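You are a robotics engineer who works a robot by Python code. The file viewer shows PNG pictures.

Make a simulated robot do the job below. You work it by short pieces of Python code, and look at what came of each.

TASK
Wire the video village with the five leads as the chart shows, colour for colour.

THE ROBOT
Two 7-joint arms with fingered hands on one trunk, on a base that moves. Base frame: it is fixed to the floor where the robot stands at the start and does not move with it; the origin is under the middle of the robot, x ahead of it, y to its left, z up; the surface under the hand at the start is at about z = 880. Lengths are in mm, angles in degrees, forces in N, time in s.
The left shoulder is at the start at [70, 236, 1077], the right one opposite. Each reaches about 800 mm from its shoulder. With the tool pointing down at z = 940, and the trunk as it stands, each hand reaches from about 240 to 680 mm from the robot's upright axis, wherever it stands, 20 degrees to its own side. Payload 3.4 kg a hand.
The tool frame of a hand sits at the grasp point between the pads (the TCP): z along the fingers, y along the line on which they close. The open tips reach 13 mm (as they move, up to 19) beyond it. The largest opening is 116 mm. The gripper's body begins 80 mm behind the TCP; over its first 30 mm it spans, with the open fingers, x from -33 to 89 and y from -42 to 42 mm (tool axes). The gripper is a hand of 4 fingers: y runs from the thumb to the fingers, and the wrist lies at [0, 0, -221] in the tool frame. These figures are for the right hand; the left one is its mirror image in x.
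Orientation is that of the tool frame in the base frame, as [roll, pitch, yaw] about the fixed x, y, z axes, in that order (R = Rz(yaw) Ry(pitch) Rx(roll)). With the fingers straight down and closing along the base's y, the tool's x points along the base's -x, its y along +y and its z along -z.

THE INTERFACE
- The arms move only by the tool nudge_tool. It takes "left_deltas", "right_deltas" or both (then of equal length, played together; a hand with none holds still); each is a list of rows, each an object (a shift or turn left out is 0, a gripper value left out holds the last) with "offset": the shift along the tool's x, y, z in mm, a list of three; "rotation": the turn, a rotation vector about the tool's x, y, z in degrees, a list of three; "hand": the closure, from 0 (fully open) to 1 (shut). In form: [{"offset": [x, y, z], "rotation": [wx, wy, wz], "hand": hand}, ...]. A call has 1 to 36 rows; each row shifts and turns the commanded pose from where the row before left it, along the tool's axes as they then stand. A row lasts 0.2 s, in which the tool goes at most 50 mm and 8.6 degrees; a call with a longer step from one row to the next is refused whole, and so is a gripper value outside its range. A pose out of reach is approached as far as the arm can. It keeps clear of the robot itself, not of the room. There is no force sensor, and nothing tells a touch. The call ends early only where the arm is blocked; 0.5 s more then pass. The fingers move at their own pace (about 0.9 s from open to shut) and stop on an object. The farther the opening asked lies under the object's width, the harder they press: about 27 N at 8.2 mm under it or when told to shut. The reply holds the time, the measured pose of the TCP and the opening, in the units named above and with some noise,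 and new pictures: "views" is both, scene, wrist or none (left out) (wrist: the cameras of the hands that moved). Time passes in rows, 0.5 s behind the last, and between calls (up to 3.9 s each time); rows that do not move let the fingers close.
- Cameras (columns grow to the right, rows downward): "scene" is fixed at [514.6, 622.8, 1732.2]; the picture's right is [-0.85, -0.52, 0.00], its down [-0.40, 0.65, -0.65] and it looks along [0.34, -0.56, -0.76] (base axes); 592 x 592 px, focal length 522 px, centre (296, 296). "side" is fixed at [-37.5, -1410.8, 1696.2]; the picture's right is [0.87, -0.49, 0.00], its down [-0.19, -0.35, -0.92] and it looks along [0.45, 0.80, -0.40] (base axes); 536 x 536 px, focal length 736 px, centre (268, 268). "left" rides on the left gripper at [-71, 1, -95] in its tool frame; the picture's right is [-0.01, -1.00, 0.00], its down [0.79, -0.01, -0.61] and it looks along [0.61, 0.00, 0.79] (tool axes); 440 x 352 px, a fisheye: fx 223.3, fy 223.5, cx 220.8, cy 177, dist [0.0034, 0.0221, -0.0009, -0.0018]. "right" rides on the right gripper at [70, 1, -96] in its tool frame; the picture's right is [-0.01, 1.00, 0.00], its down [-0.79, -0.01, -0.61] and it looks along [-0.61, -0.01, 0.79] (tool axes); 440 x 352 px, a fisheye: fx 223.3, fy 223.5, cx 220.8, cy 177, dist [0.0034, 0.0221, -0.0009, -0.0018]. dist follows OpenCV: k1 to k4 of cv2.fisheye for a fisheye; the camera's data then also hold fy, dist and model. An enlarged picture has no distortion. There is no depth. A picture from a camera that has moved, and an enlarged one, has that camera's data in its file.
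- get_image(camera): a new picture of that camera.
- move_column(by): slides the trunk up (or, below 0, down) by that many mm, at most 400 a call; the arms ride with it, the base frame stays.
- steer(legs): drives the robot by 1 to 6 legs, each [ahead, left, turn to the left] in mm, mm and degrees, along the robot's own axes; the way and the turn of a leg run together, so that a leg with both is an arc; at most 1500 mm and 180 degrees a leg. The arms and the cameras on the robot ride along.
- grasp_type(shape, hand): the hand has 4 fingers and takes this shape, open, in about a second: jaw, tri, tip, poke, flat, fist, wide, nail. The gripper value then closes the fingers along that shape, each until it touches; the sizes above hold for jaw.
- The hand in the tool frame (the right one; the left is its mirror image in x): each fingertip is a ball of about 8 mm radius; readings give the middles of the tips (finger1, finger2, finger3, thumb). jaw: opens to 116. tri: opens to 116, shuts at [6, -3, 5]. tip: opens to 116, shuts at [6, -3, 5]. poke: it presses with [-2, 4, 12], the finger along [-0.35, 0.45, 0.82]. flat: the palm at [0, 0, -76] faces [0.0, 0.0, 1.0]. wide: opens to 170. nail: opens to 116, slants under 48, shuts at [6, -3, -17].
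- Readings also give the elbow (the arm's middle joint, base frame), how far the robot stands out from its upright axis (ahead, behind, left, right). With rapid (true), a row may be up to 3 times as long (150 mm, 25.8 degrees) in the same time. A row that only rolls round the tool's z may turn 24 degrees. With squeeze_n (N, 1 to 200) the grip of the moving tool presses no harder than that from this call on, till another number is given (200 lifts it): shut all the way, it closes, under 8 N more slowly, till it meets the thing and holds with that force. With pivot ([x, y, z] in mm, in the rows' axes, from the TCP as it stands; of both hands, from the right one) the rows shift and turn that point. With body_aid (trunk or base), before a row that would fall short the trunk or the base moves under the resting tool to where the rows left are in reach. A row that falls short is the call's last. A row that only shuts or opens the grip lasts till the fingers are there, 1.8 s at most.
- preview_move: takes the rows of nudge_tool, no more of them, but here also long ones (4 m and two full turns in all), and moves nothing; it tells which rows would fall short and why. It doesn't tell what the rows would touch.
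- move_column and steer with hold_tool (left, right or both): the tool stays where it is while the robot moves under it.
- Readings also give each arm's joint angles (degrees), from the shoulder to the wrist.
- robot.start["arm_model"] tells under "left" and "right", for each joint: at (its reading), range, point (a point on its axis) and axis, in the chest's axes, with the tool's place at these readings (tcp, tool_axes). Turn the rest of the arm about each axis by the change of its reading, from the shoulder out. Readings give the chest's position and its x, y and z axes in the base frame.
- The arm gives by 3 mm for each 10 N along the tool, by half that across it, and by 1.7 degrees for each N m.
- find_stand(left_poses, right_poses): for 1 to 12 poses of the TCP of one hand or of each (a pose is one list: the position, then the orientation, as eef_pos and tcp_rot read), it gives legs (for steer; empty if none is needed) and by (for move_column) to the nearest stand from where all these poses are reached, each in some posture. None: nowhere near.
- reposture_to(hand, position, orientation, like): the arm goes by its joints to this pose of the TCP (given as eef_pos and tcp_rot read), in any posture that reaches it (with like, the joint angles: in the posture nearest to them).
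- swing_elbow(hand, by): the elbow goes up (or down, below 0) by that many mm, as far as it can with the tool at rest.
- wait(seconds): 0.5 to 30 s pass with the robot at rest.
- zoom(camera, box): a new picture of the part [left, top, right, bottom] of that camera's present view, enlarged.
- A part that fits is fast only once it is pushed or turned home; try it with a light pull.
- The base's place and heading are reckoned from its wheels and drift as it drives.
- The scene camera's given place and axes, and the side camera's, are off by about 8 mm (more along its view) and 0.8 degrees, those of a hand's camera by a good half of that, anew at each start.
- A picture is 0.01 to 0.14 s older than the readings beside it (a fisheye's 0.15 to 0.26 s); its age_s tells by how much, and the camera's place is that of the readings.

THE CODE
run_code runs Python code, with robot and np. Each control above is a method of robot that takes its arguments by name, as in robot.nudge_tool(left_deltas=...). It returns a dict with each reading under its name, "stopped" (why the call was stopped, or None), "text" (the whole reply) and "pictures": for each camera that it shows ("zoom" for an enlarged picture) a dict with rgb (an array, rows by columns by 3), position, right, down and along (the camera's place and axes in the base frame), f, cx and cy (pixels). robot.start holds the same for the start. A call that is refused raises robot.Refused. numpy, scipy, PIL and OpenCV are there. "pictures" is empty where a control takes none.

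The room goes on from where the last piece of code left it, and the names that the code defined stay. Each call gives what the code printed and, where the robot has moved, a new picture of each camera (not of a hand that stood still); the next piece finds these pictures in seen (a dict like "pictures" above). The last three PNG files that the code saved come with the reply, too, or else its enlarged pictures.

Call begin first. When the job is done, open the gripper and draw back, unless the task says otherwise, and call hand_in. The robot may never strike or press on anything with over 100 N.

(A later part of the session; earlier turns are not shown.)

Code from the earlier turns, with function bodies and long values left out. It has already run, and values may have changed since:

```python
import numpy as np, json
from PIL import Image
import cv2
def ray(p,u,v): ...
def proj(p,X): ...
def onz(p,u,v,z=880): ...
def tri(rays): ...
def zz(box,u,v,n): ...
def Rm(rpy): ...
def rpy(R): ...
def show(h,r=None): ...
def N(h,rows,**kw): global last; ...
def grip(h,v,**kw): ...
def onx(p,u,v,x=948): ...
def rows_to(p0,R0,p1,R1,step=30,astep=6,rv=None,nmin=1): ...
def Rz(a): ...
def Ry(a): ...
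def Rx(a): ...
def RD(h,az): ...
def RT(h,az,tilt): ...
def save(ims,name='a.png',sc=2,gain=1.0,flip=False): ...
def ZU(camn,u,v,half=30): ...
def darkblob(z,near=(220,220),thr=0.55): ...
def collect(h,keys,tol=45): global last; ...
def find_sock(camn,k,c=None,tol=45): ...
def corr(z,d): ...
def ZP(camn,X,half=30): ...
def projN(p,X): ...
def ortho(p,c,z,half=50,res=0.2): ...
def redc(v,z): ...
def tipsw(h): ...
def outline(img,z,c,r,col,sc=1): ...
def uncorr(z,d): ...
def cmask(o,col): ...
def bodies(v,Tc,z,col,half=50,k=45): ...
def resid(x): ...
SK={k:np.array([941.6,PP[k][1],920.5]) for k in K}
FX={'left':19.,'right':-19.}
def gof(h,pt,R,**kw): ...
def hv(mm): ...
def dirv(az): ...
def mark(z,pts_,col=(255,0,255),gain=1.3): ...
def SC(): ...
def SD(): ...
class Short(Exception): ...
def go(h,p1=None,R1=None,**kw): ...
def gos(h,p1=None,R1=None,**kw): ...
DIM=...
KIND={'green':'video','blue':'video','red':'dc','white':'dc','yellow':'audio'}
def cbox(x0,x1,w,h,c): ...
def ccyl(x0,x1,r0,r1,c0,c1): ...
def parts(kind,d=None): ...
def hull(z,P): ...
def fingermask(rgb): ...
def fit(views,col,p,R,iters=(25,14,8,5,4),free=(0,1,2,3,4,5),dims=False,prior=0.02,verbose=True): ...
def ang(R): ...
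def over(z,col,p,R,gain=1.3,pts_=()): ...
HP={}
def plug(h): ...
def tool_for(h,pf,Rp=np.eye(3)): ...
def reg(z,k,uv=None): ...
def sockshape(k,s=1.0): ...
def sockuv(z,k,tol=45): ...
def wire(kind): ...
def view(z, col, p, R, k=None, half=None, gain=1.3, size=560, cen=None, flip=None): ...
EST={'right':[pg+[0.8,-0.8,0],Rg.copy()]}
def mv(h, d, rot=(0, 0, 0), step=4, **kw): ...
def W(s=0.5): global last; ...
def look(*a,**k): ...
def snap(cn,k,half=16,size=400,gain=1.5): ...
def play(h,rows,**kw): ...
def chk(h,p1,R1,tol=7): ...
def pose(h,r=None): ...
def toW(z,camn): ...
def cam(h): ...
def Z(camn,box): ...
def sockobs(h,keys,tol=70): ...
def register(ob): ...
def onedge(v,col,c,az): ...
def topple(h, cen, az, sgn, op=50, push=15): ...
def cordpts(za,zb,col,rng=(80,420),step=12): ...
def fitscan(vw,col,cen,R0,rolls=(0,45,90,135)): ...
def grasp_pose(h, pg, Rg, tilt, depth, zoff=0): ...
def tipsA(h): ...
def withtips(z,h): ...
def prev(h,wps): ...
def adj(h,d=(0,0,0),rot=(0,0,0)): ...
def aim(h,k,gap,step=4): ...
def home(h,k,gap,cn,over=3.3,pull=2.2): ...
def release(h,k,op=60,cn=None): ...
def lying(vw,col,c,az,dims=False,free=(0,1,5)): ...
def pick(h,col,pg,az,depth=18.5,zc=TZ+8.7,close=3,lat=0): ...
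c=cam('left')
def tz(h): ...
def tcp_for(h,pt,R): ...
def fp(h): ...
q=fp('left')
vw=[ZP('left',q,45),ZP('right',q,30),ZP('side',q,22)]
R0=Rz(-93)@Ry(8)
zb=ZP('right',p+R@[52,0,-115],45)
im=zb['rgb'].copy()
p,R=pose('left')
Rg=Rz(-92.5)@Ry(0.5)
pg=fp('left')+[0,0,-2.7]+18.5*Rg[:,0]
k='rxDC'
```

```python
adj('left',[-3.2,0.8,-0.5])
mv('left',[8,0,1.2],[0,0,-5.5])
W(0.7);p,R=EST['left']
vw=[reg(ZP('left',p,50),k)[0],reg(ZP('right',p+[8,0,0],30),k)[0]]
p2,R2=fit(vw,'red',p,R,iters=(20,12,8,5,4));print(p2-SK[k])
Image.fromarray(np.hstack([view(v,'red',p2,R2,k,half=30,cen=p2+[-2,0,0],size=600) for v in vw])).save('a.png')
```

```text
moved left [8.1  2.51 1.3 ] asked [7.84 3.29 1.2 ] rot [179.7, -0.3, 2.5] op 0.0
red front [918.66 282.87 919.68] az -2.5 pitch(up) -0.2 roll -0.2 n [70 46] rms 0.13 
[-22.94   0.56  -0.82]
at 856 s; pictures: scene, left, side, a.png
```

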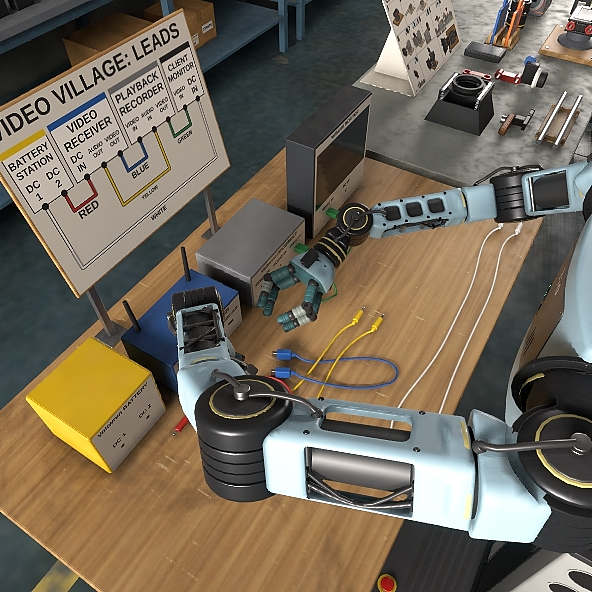

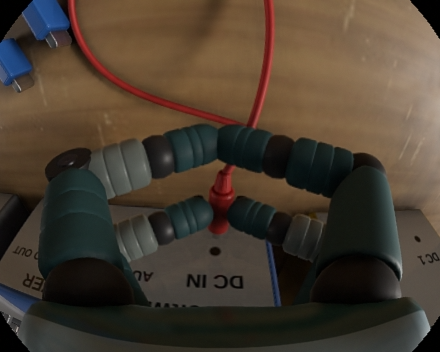

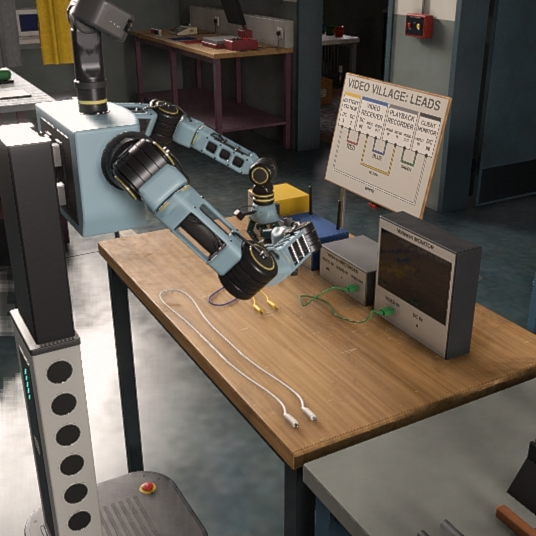

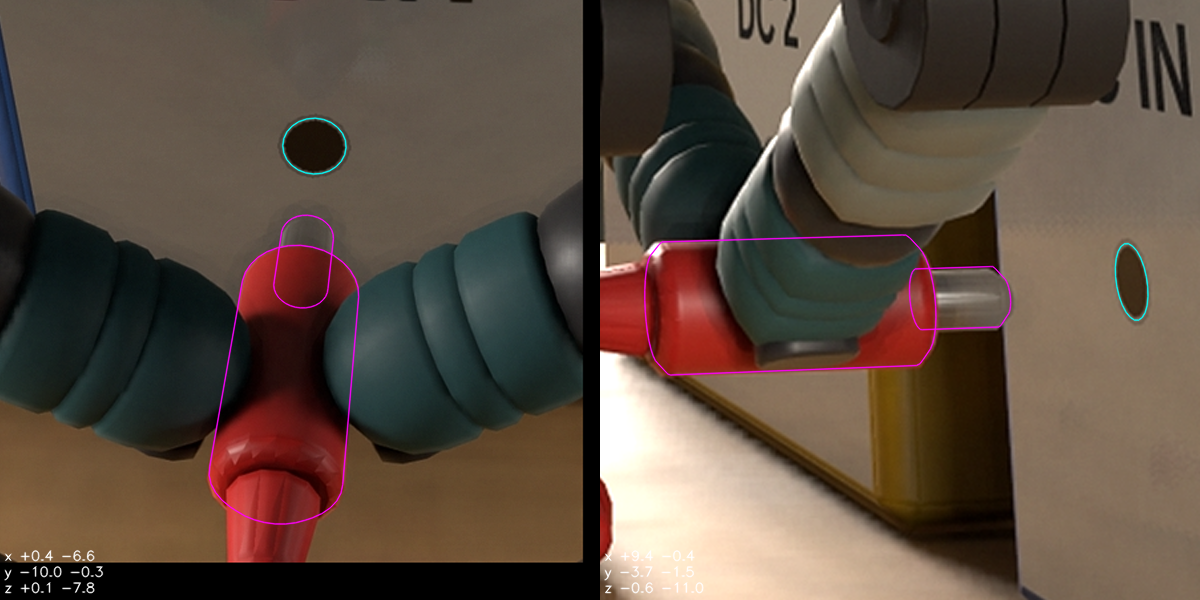

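```python
EST['left']=[p2,R2]
def aimtip(h,k,gap,tl=9,step=4):
    p,R=EST[h]; tip=p+tl*R[:,0]; mv(h,SK[k]-[gap-tl,0,0]-tip,step=step)
def relook(h,col,k,cams,dofit=True,half=20,size=520,free=(0,1,2,4,5),gain=1.3,prior=0.05):
    global vw
    W(0.7);p,R=EST[h];vw=[];cen=(p+SK[k])/2-[3,0,0]
    for cn in cams:
        z=ZP(cn,cen-([6,0,0] if cn==h else [0,0,0]),{'scene':25,'side':22}.get(cn,46 if cn==h else 30)); z2,sh=reg(z,k); print(cn,sh); vw.append(z2)
    if dofit:
        p,R=fit(vw,col,p,R,iters=(14,8,5,4),free=free,prior=prior);EST[h]=[p,R]
    print('rel',p-SK[k],'tip',p+DIM[KIND[col]]['tl']*R[:,0]-SK[k])
    Image.fromarray(np.hstack([view(v,col,p,R,k,half=half,cen=cen,size=size,gain=gain) for v in vw])).save('a.png')
aimtip('left',k,13)
relook('left','red',k,['left','right'])
```

```text
moved left [8.3  0.81 2.7 ] asked [ 9.95 -0.17  0.84] rot [179.7, -0.3, 2.5] op 0.0
no socket
left None
right [-0.27  0.32  1.24]
red front [928.93 282.34 921.07] az -1.6 pitch(up) -0.7 roll -0.2 n [43 45] rms 0.26 
rel [-12.67   0.02   0.57] tip [-3.67 -0.22  0.46]
at 858 s; pictures: scene, left, side, a.png
```

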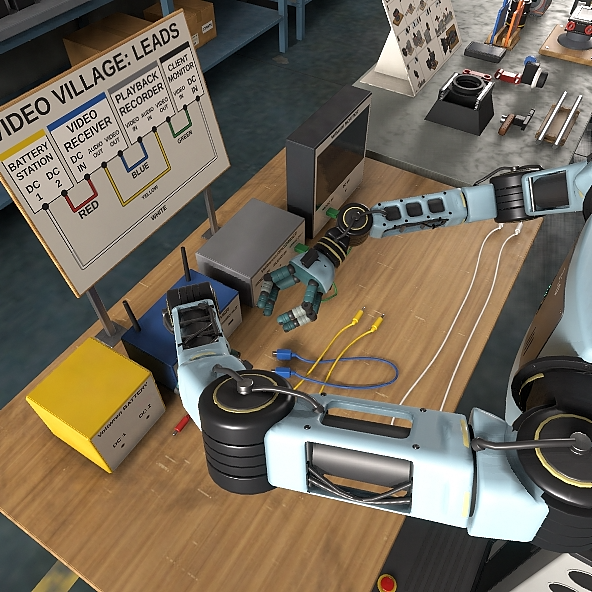

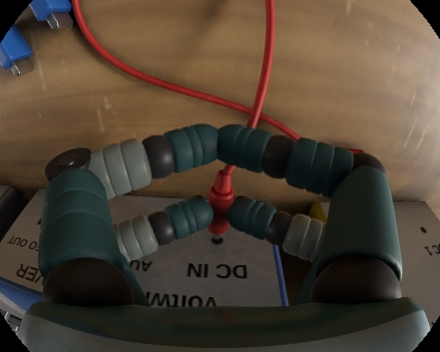

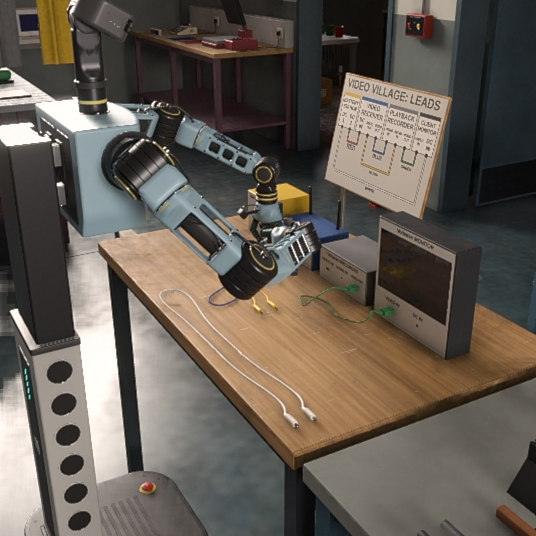

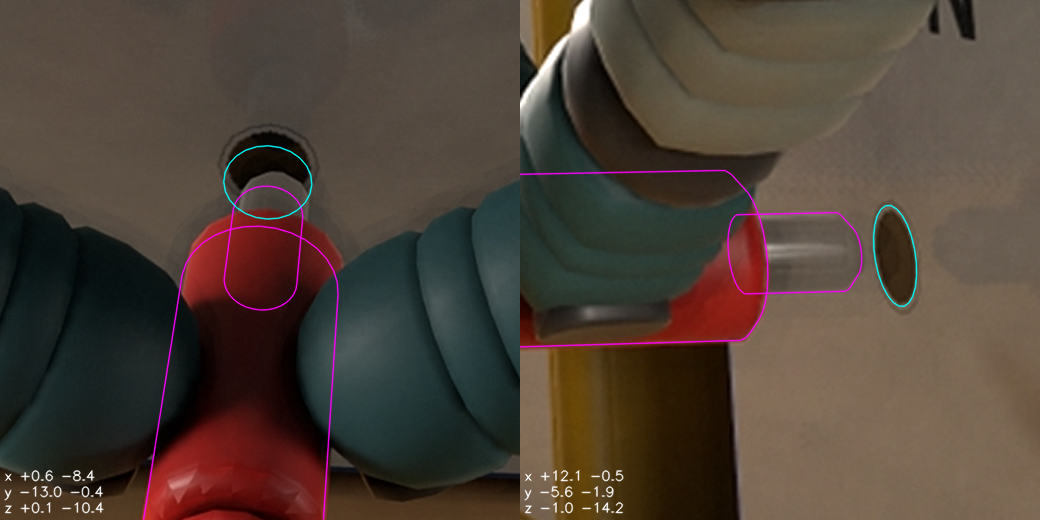

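```python
mv('left',[2,0.45,-0.4]);mv('left',[6.3,0,0],step=2)
relook('left','red',k,['left','right'],dofit=False)
```

```text
moved left [ 2.   0.3 -1.9] asked [ 2.    0.45 -0.4 ] rot [179.7, -0.3, 2.5] op 0.0
moved left [ 7.7  -0.49  0.8 ] asked [6.3 0.  0. ] rot [179.7, -0.3, 2.6] op 0.0
no socket
left None
no socket
right None
rel [-4.37  0.47  0.17] tip [4.63 0.23 0.06]
at 861 s; pictures: scene, left, side, a.png
```

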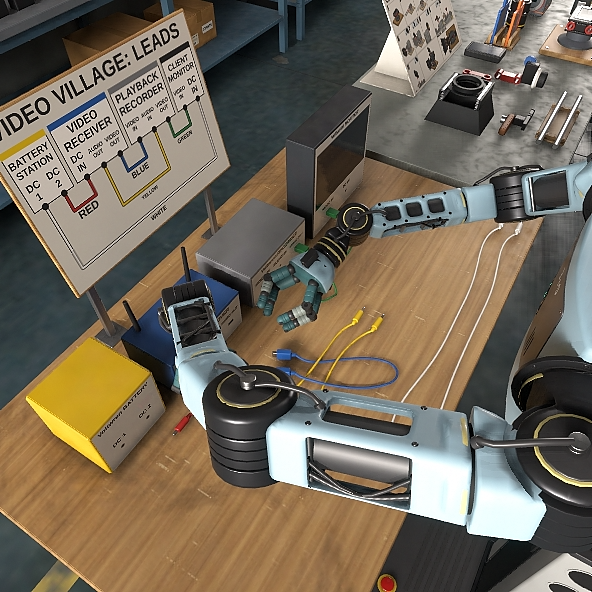

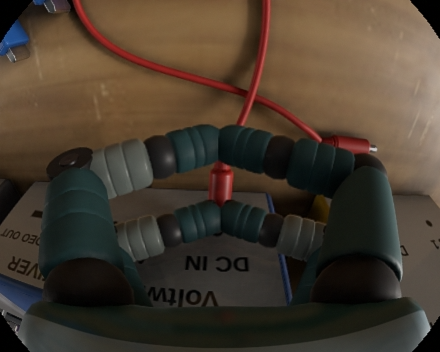

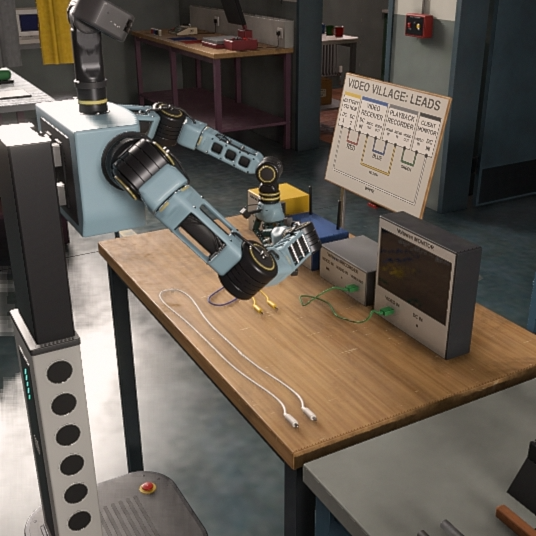

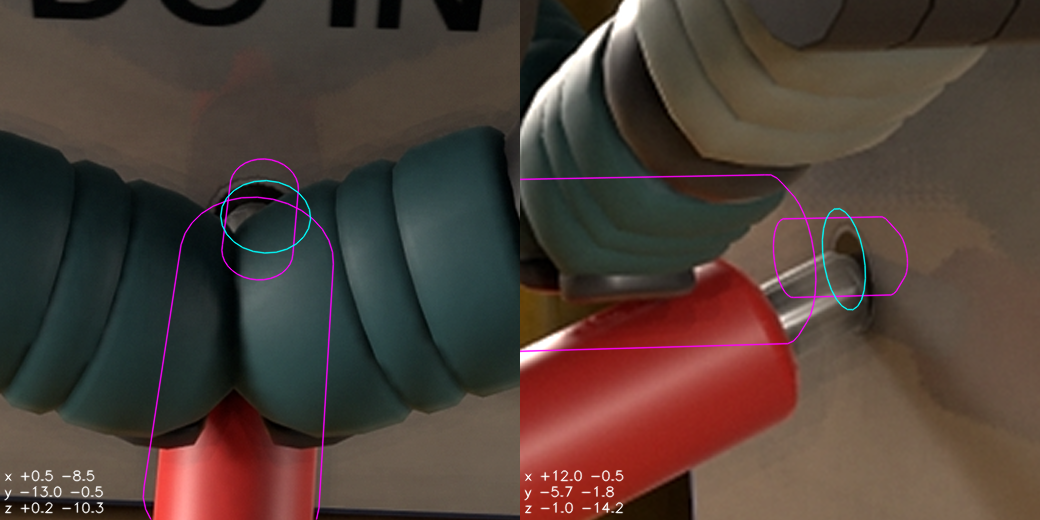

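```python
EST.pop('left')
N('left',[{'hand':hv(w)} for w in (5,10,16,22)],squeeze_n=200);W(1)
z1=ZP('right',SK[k]-[25,0,10],30)
mv('left',[-8,0,35],step=6);W(1)
z2=ZP('right',SK[k]-[25,0,10],30);z3=ZP('left',SK[k]-[25,0,10],50)
save([z1,z2,z3],sc=1,flip=True,gain=1.3)
```

```text
moved left [-8.2   0.09 32.8 ] asked [-8.  0. 35.] rot [179.7, -0.4, 2.6] op 22.9
at 867 s; pictures: scene, left, side, a.png
```

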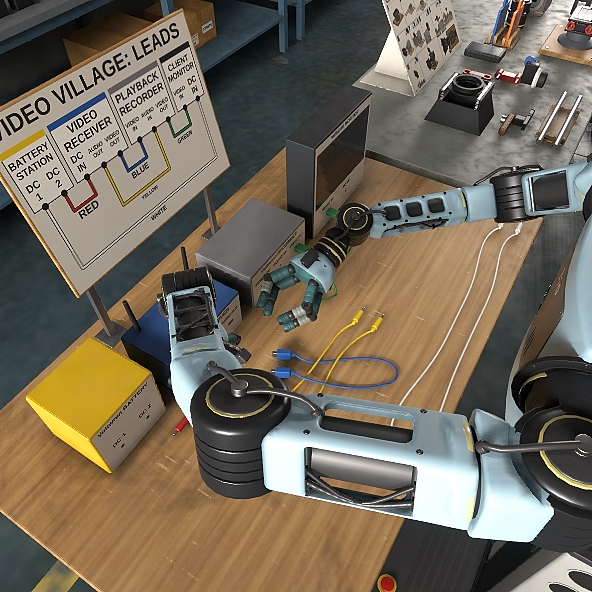

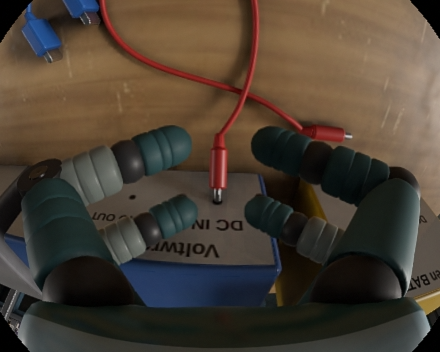

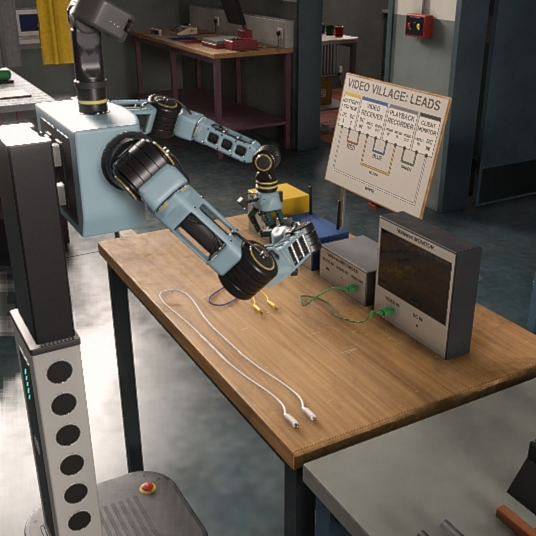

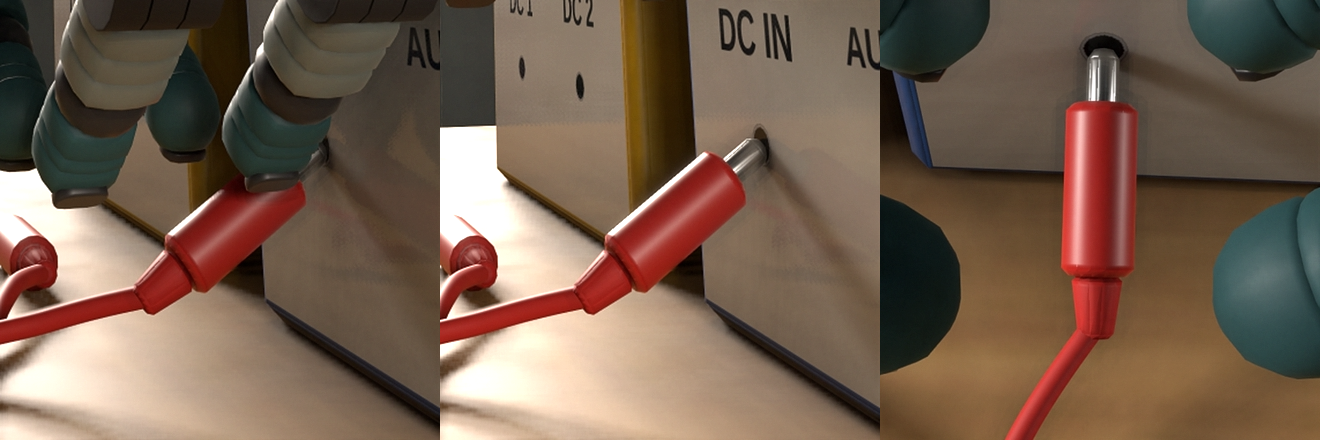

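```python
mv('left',[-15,0,20],step=8)
last=robot.grasp_type(shape='jaw',hand='left');grip('left',hv(26));
gof('left',[912,282,945],RT('left',0,14),step=10);W(0.7)
R0=Ry(-40);p0=SK[k]+[0.5,0,-1]-9*R0[:,0]
vw=[ZP('left',p0-10*R0[:,0],40),ZP('right',p0-10*R0[:,0],30)]
pg,Rg=fit(vw,'red',p0,R0,iters=(30,20,12,8,5,4));print(pg+9*Rg[:,0]-SK[k])
Image.fromarray(np.hstack([view(v,'red',pg,Rg,k,half=30,cen=pg-10*Rg[:,0],size=440) for v in vw])).save('a.png')
```

```text
moved left [-17.1    0.28  21.5 ] asked [-15.   0.  20.] rot [179.6, -0.5, 2.5] op 22.9
red front [933.96 281.77 914.41] az 1.1 pitch(up) 37.5 roll -0.6 n [131  60] rms 0.28 
[-0.5  -0.41 -0.61]
at 873 s; pictures: scene, left, side, a.png
```

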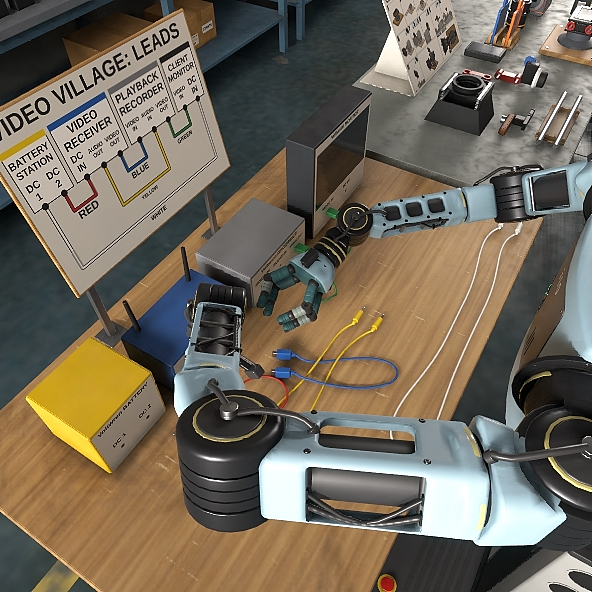

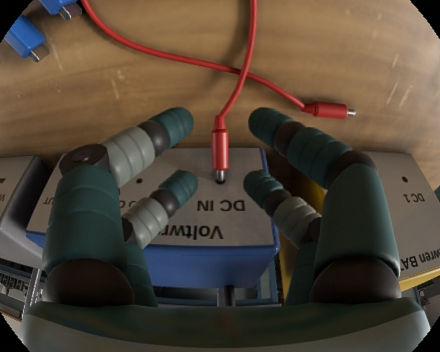

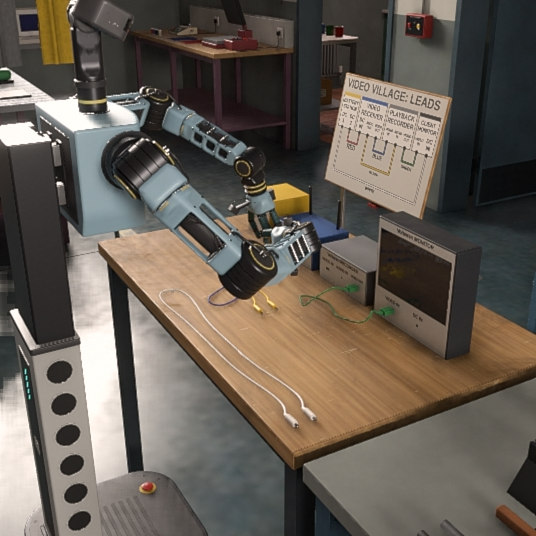

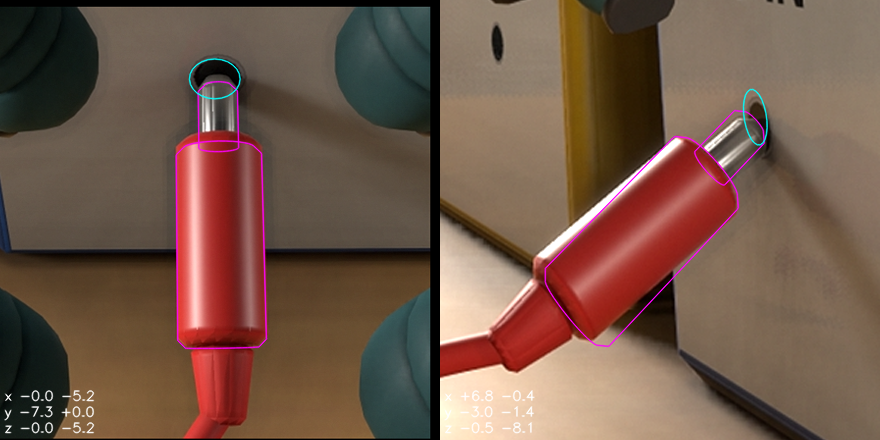

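```python
g=pg-18*Rg[:,0]+[0,0.3,0.0];Rt=RT('left',0,14)
gof('left',g+[0,0,15],Rt,step=8);gof('left',g+0.5*Rt[:,2],Rt,step=5);W(0.5);print(fp('left'),g)
z0=ZP('right',g,30)
N('left',[{'hand':hv(w)} for w in (20,16,13,11,9,7,5)],squeeze_n=4);W(1.5);print(last['left_opening'],last['left_fingertips'])
z1=ZP('right',g,30);z2=ZP('left',g,50)
save([z0,z1,z2],sc=1,flip=True,gain=1.3)
```

```text
[919.76 281.68 901.53] [919.68 281.78 903.45]
5.0 [[-19.3, 9.6, 4.6], [18.7, 11.9, 5.0], [19.1, -12.1, 5.2], [-19.2, -11.3, 5.7]]
at 882 s; pictures: scene, left, side, a.png
```

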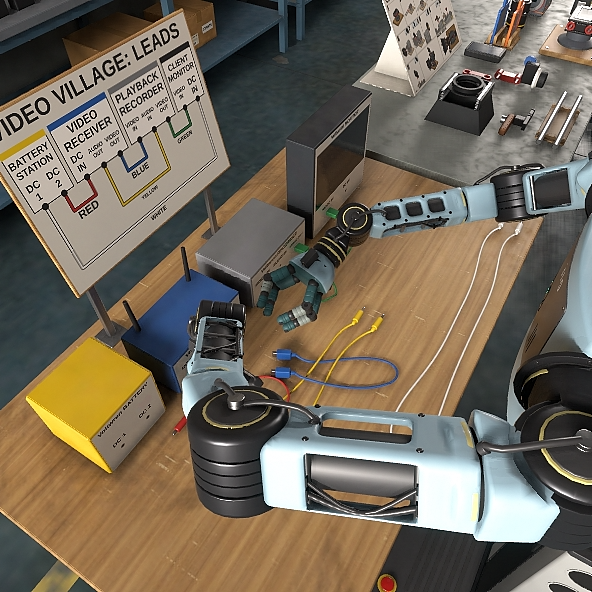

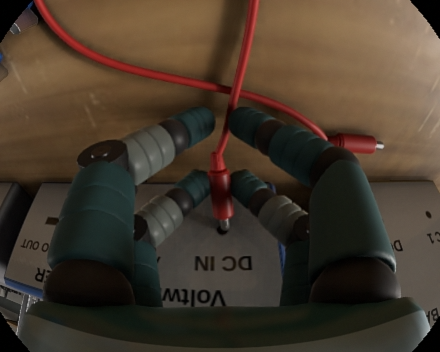

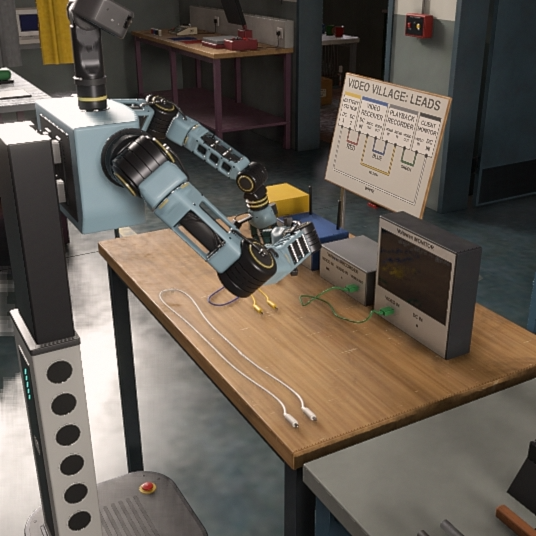

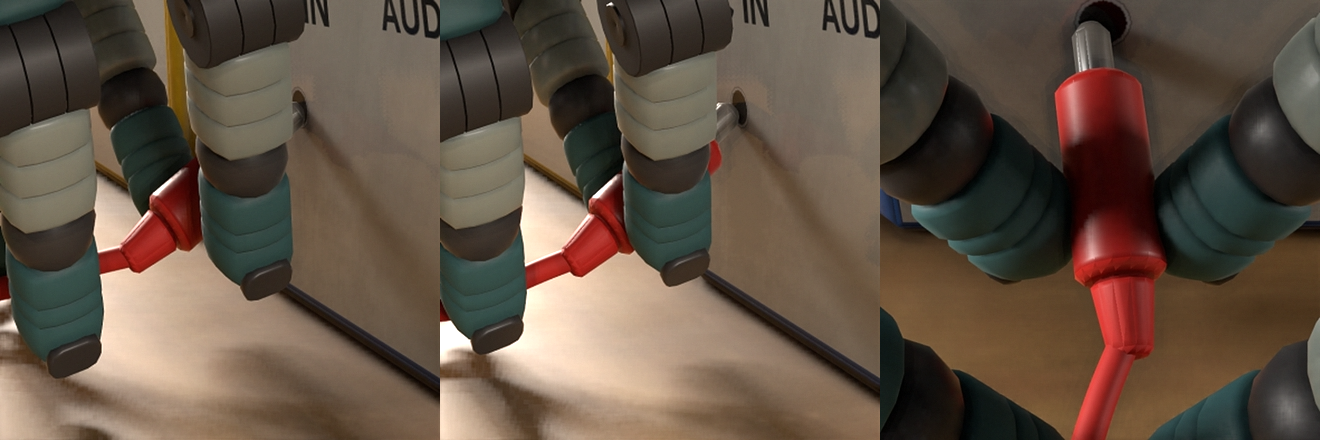

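```python
def arcpt(th): 
    t=np.radians(th); return np.array([941.2+(39-th)/39*2.0-27.6*np.cos(t),0,919.5+(39-th)/39*1.0-27.6*np.sin(t)])
ims=[];th0=39
for th1 in (28,15,2):
    p,R=pose('left');ths=np.linspace(th0,th1,5)
    rows=[{'offset':(R.T@(arcpt(b)-arcpt(a))).tolist()} for a,b in zip(ths[:-1],ths[1:])]
    if th0==39: rows=[{'offset':(R.T@np.array([0.7,-0.4,0])).tolist()}]+rows
    play('left',rows);W(0.5);th0=th1;print(fp('left'));ims.append(ZP('right',SK[k]-[15,0,5],30))
ims.append(ZP('left',fp('left')+[8,0,0],50))
save(ims,sc=0.95,flip=True,gain=1.3)
```

```text
[917.26 282.07 908.13]
[917.06 281.57 913.63]
[914.96 282.07 919.73]
at 888 s; pictures: scene, left, side, a.png
```

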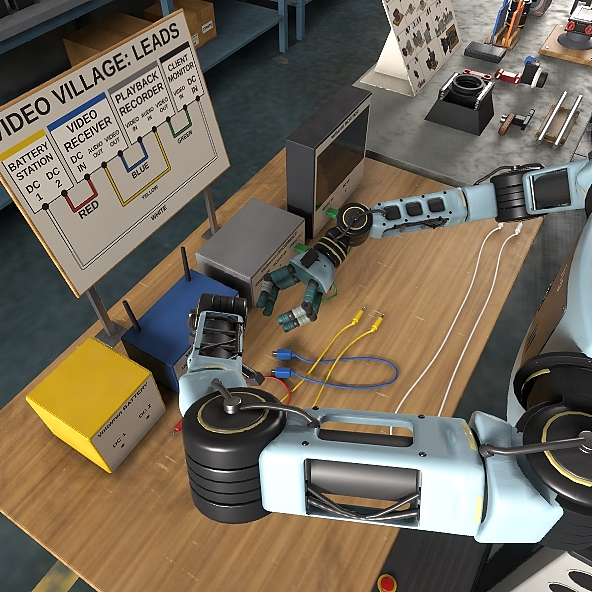

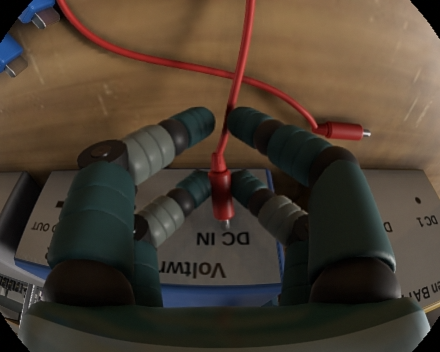

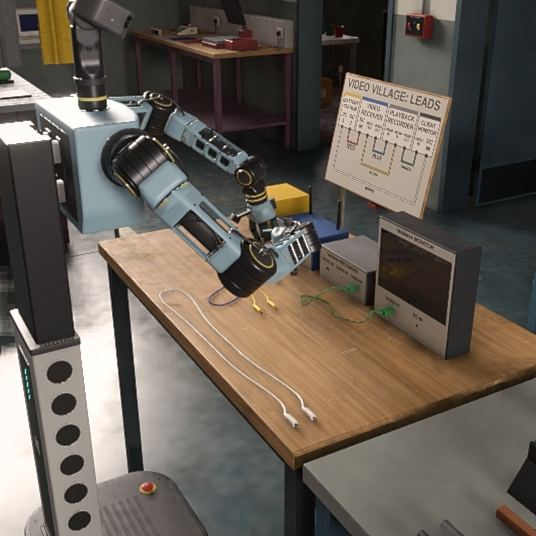

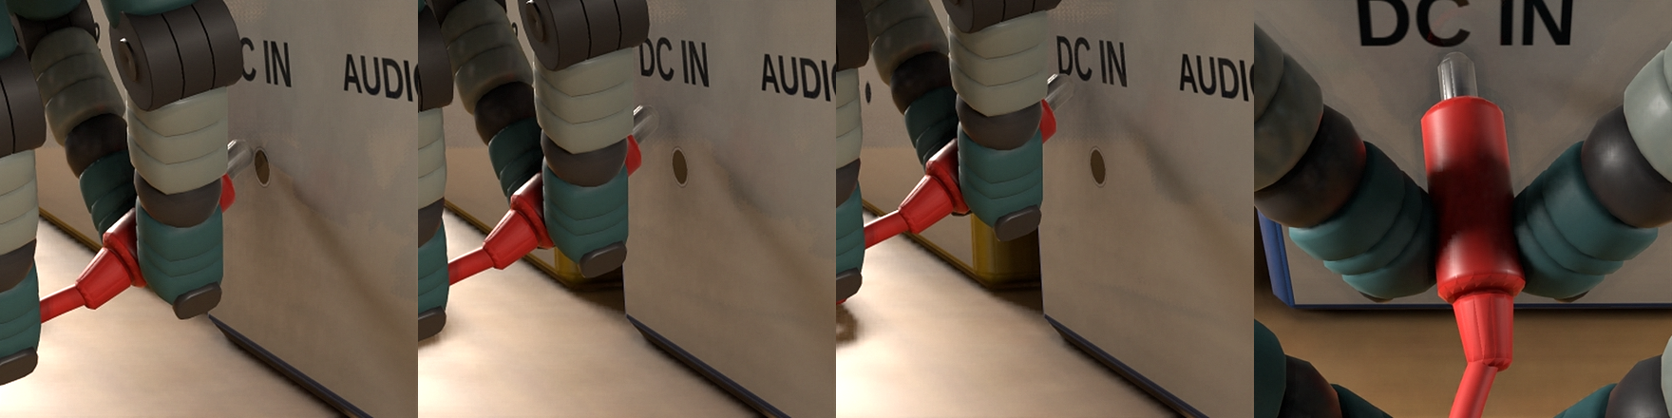

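```python
mv('left',[-25,0,15],step=8)
go('right',[835,100,1040],RT('right',88,78),step=15)
gos('left',tcp_for('left',[835,310,990],RT('left',-88,14)),RT('left',-88,14),n=22);show('left')
grip('right',1.0,squeeze_n=200);N('left',[{}],squeeze_n=4)
def rp(h): 
    p,R=pose(h); return p+R@np.array([-FX[h],0,4.5])
def gor(h,pt,R,**kw): return go(h,np.array(pt,float)-R@np.array([-FX[h],0,4.5]),R,**kw)
q=fp('left');R0=Rz(-85)@Ry(-37);tip=q+28*R0[:,0]
gor('right',tip+[0,-35,18],RT('right',92,80),step=15);show('right');W(0.7)
vw=[ZP('left',q+8*R0[:,0],46),ZP('right',q+8*R0[:,0],35),ZP('side',q,22)]
pg,Rg=fit(vw[:2],'red',q+19*R0[:,0],R0,iters=(30,20,12,8,5,4));print(pg-q)
Image.fromarray(np.hstack([view(v,'red',pg,Rg,half=30,cen=pg-5*Rg[:,0],size=440) for v in vw])).save('a.png')
```

```text
moved left [-24.9    0.38  16.2 ] asked [-25.   0.  15.] rot [-179.8, -14.1, -0.4] op 4.4
left [834.5, 328.5, 989.3] [-180.0, -14.1, -87.8] op 4.7 J [92.8, 50.7, -110.3, 94.0, 101.7, -62.1, -139.6] elb [596.7, 556.2, 1298.9] stop None
right [839.6, 250.7, 1043.0] [178.1, 79.8, -90.5] op 0.0 J [42.3, 14.1, -54.5, 70.0, -61.5, 50.6, 7.2] elb [600.8, -154.1, 1110.7] stop None
red front [ 834.88  297.71 1004.12] az -81.4 pitch(up) 41.3 roll -1.7 n [95 12] rms 0.17 
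[ -0.48 -12.4   14.49]
at 904 s; pictures: scene, right, left, side, a.png
```

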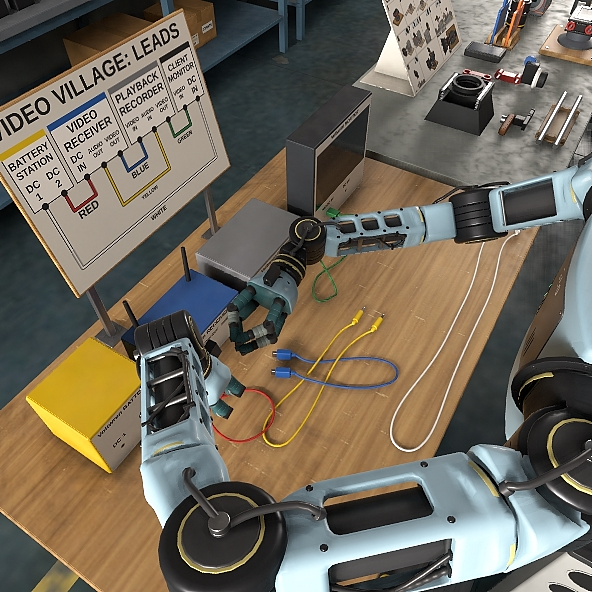

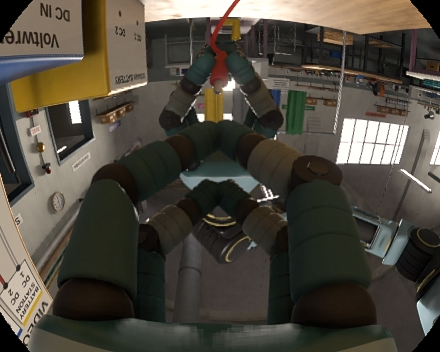

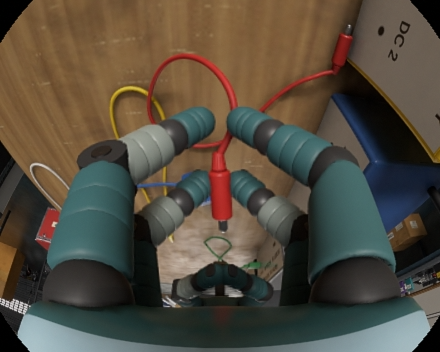

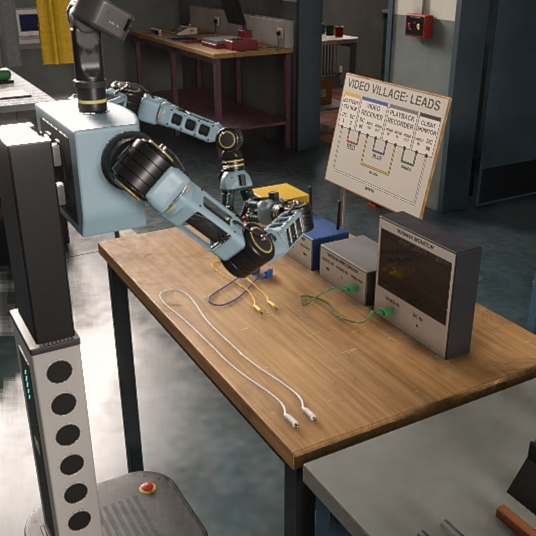

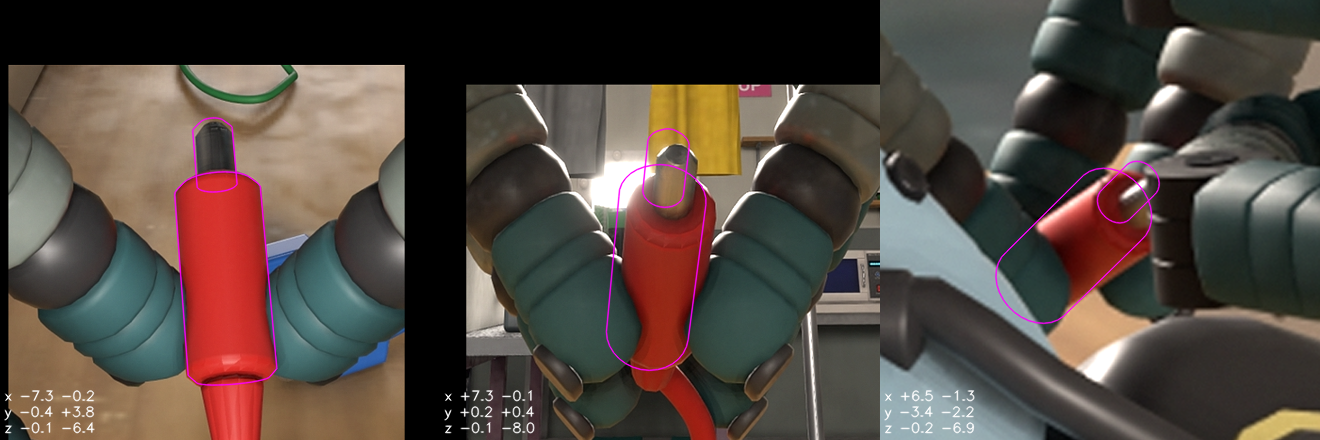

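```python
Rr=RT('right',92,80)
gor('right',[837.5,289,1024],Rr,step=8);W(0.5);print(rp('right'))
ims=[ZP('right',q+[0,-15,10],40)]
for d in ([0,-1,-12],[0,-2,-8]):
    mv('right',d,step=2.5);W(0.7);print(rp('right'));ims.append(ZP('right',q+[0,-15,10],40))
ims.append(ZP('left',q+[0,-10,0],46))
save(ims,sc=0.95,flip=True,gain=1.3)
```

```text
[ 834.36  288.05 1026.81]
moved right [  0.9  -1.8 -13.8] asked [  0.  -1. -12.] rot [179.3, 80.1, -88.8] op 0.0
[ 835.36  286.15 1013.01]
moved right [ 1.2 -1.3 -6. ] asked [ 0. -2. -8.] rot [179.6, 80.0, -88.5] op 0.0
[ 836.58  284.75 1006.91]
at 914 s; pictures: scene, right, side, a.png
```

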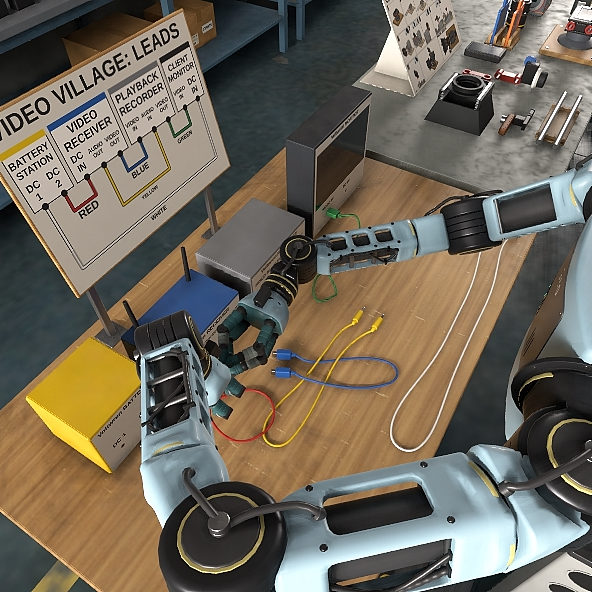

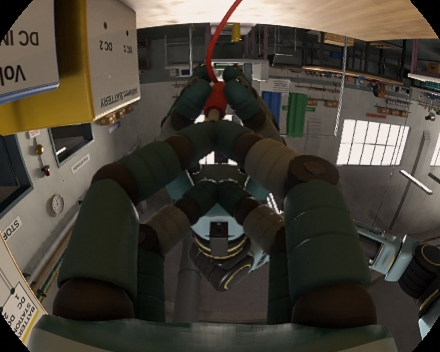

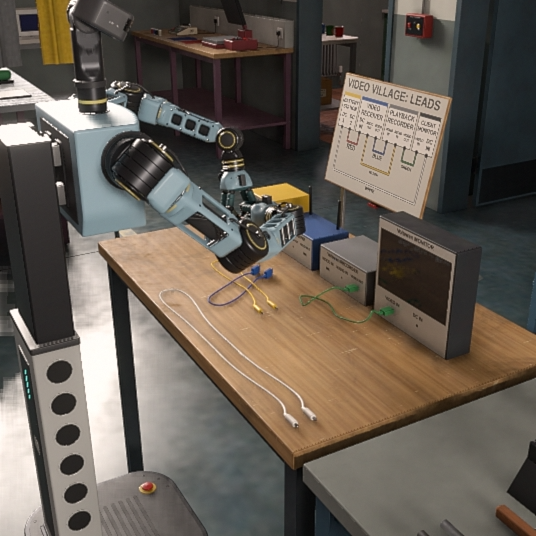

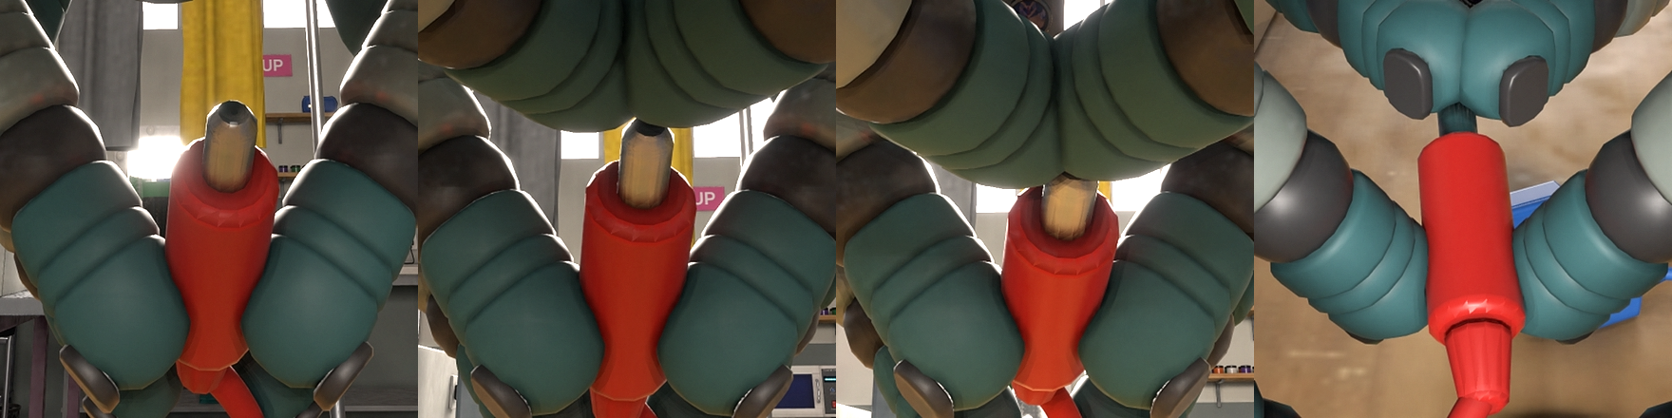

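```python
mv('right',[0.5,-1,-7],step=2);W(0.5);print(rp('right'))
mv('right',[0,-4,8],step=4);mv('right',[0,-50,10],step=15)
N('left',[{'hand':hv(3)},{},{}],squeeze_n=200);W(2);print(last['left_opening'],last['left_fingertips'])
q=fp('left');R0=Rz(-83)@Ry(-4)
vw=[ZP('left',q+8*R0[:,0],46),ZP('right',q+8*R0[:,0],35),ZP('side',q,22)]
pg,Rg=fit(vw,'red',q+19*R0[:,0],R0,iters=(30,20,12,8,5,4));print(pg-q)
Image.fromarray(np.hstack([view(v,'red',pg,Rg,half=30,cen=pg-5*Rg[:,0],size=440) for v in vw])).save('a.png')
```

```text
moved right [ 1.3 -1.7 -9.8] asked [ 0.5 -1.  -7. ] rot [179.4, 80.0, -88.7] op 0.0
[837.87 283.05 996.71]
moved right [-1.6 -3.9  8.8] asked [ 0. -4.  8.] rot [179.4, 80.1, -88.8] op 0.0
moved right [ -0.15 -49.1    9.8 ] asked [  0. -50.  10.] rot [179.3, 80.0, -88.7] op 0.0
0.0 [[-19.3, 8.5, 4.3], [19.1, 6.5, 4.6], [18.5, -6.7, 4.9], [-17.8, -9.0, 5.0]]
few edges
[  2.71 -33.71  -1.07]
at 926 s; pictures: scene, right, left, side, a.png
```

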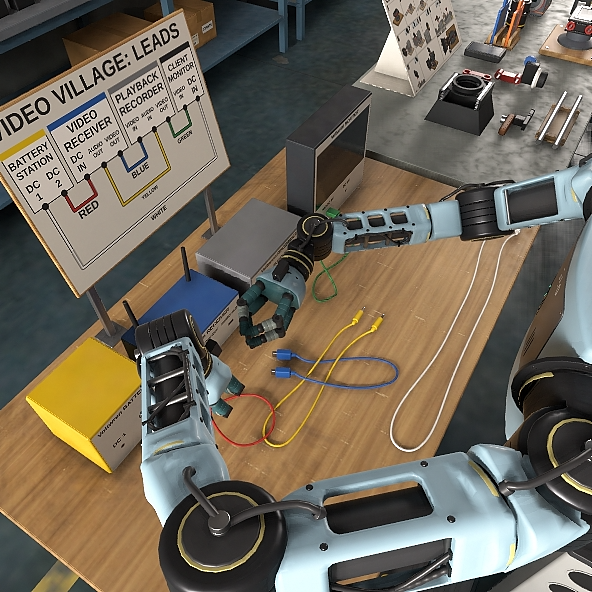

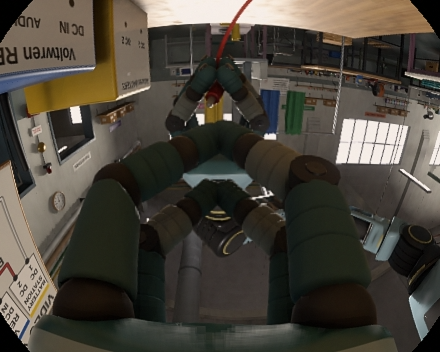

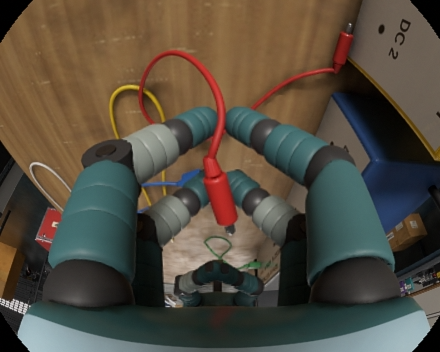

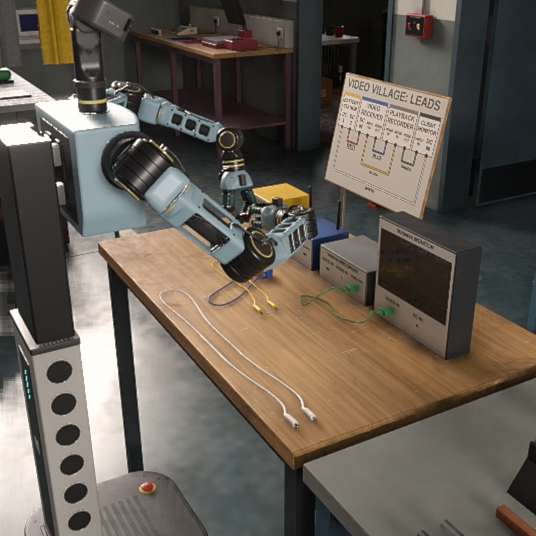

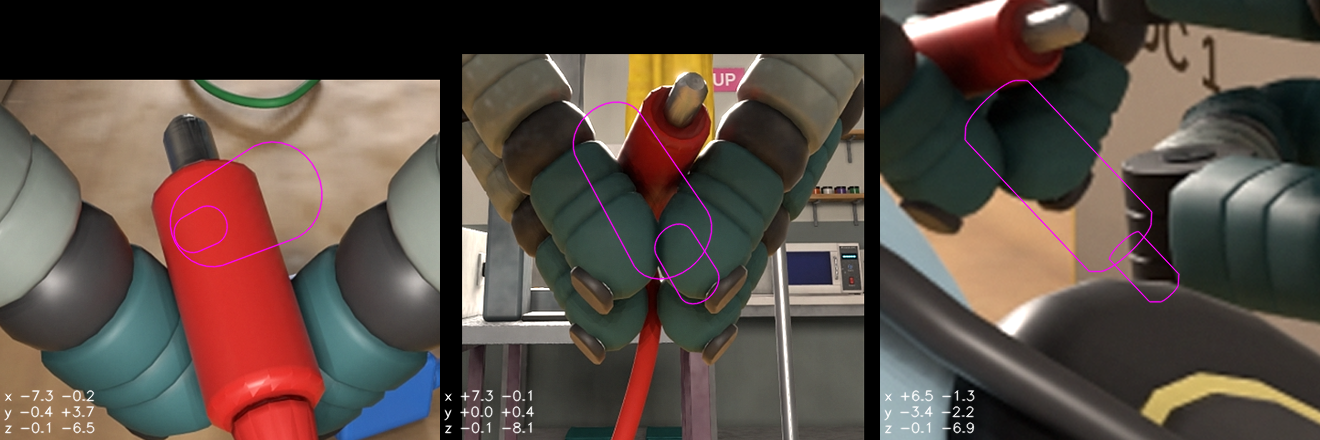

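```python
R0=Rz(-75)@Ry(-20);c0=q+[0,0,12]
vw=[ZP('left',c0+5*R0[:,0],50),ZP('right',c0+8*R0[:,0],35),ZP('side',c0,22)]
tipp,res=tri([ray(vw[0],*proj(vw[0],c0+27*R0[:,0])),ray(vw[1],*proj(vw[1],c0+27*R0[:,0]))])
pg,Rg=fit(vw,'red',c0+19*R0[:,0],R0,iters=(40,30,20,12,8,5,4),prior=0.05);print(pg-q)
Image.fromarray(np.hstack([view(v,'red',pg,Rg,half=30,cen=pg-5*Rg[:,0],size=440) for v in vw])).save('a.png')
```

```text
red front [ 837.44  296.75 1003.96] az -73.1 pitch(up) 9.0 roll 0.1 n [65 15  6] rms 0.26 
[  1.83 -11.16  15.49]
at 926 s; pictures: a.png
```

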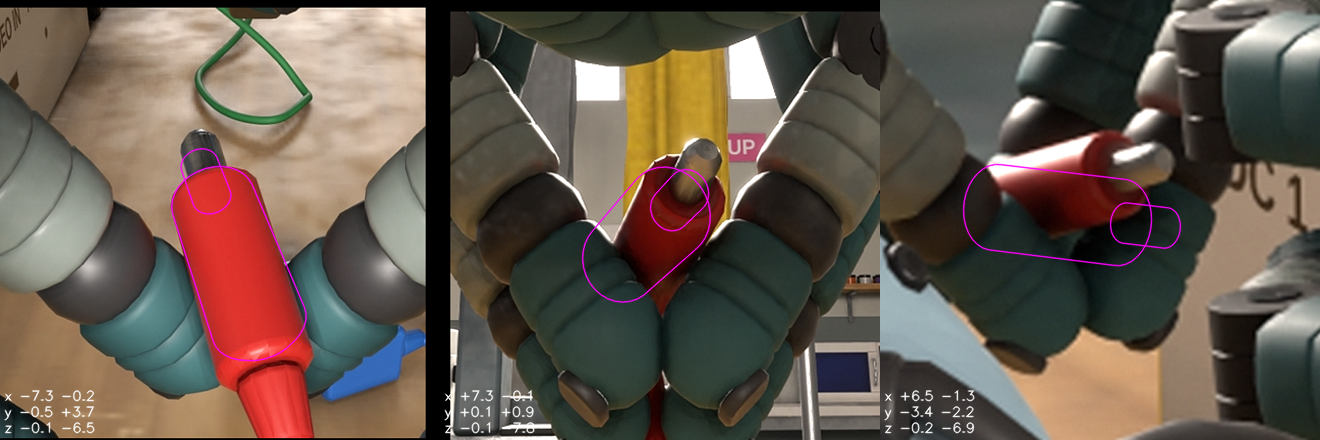

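```python
import time, inspect
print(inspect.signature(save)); show('left'); show('right')
a=SC(); b=SD(); c=cam('left'); d=cam('right')
save([a,b],'a.png',1.5); save([c,d],'b.png',2)
z1=ZP('right',np.array([835,310,1000.]),50); z2=ZP('left',np.array([835,310,1000.]),50); z3=ZP('scene',np.array([835,310,1000.]),80)
save([z1,z2,z3],'c.png',1)
```

```text
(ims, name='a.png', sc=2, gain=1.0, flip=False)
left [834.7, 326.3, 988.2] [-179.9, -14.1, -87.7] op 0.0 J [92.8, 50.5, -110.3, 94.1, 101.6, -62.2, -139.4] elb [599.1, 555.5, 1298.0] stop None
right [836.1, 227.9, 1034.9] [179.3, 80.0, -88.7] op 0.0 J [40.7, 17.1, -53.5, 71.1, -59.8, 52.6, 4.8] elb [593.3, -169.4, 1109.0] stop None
at 926 s; pictures: a.png, b.png, c.png
```

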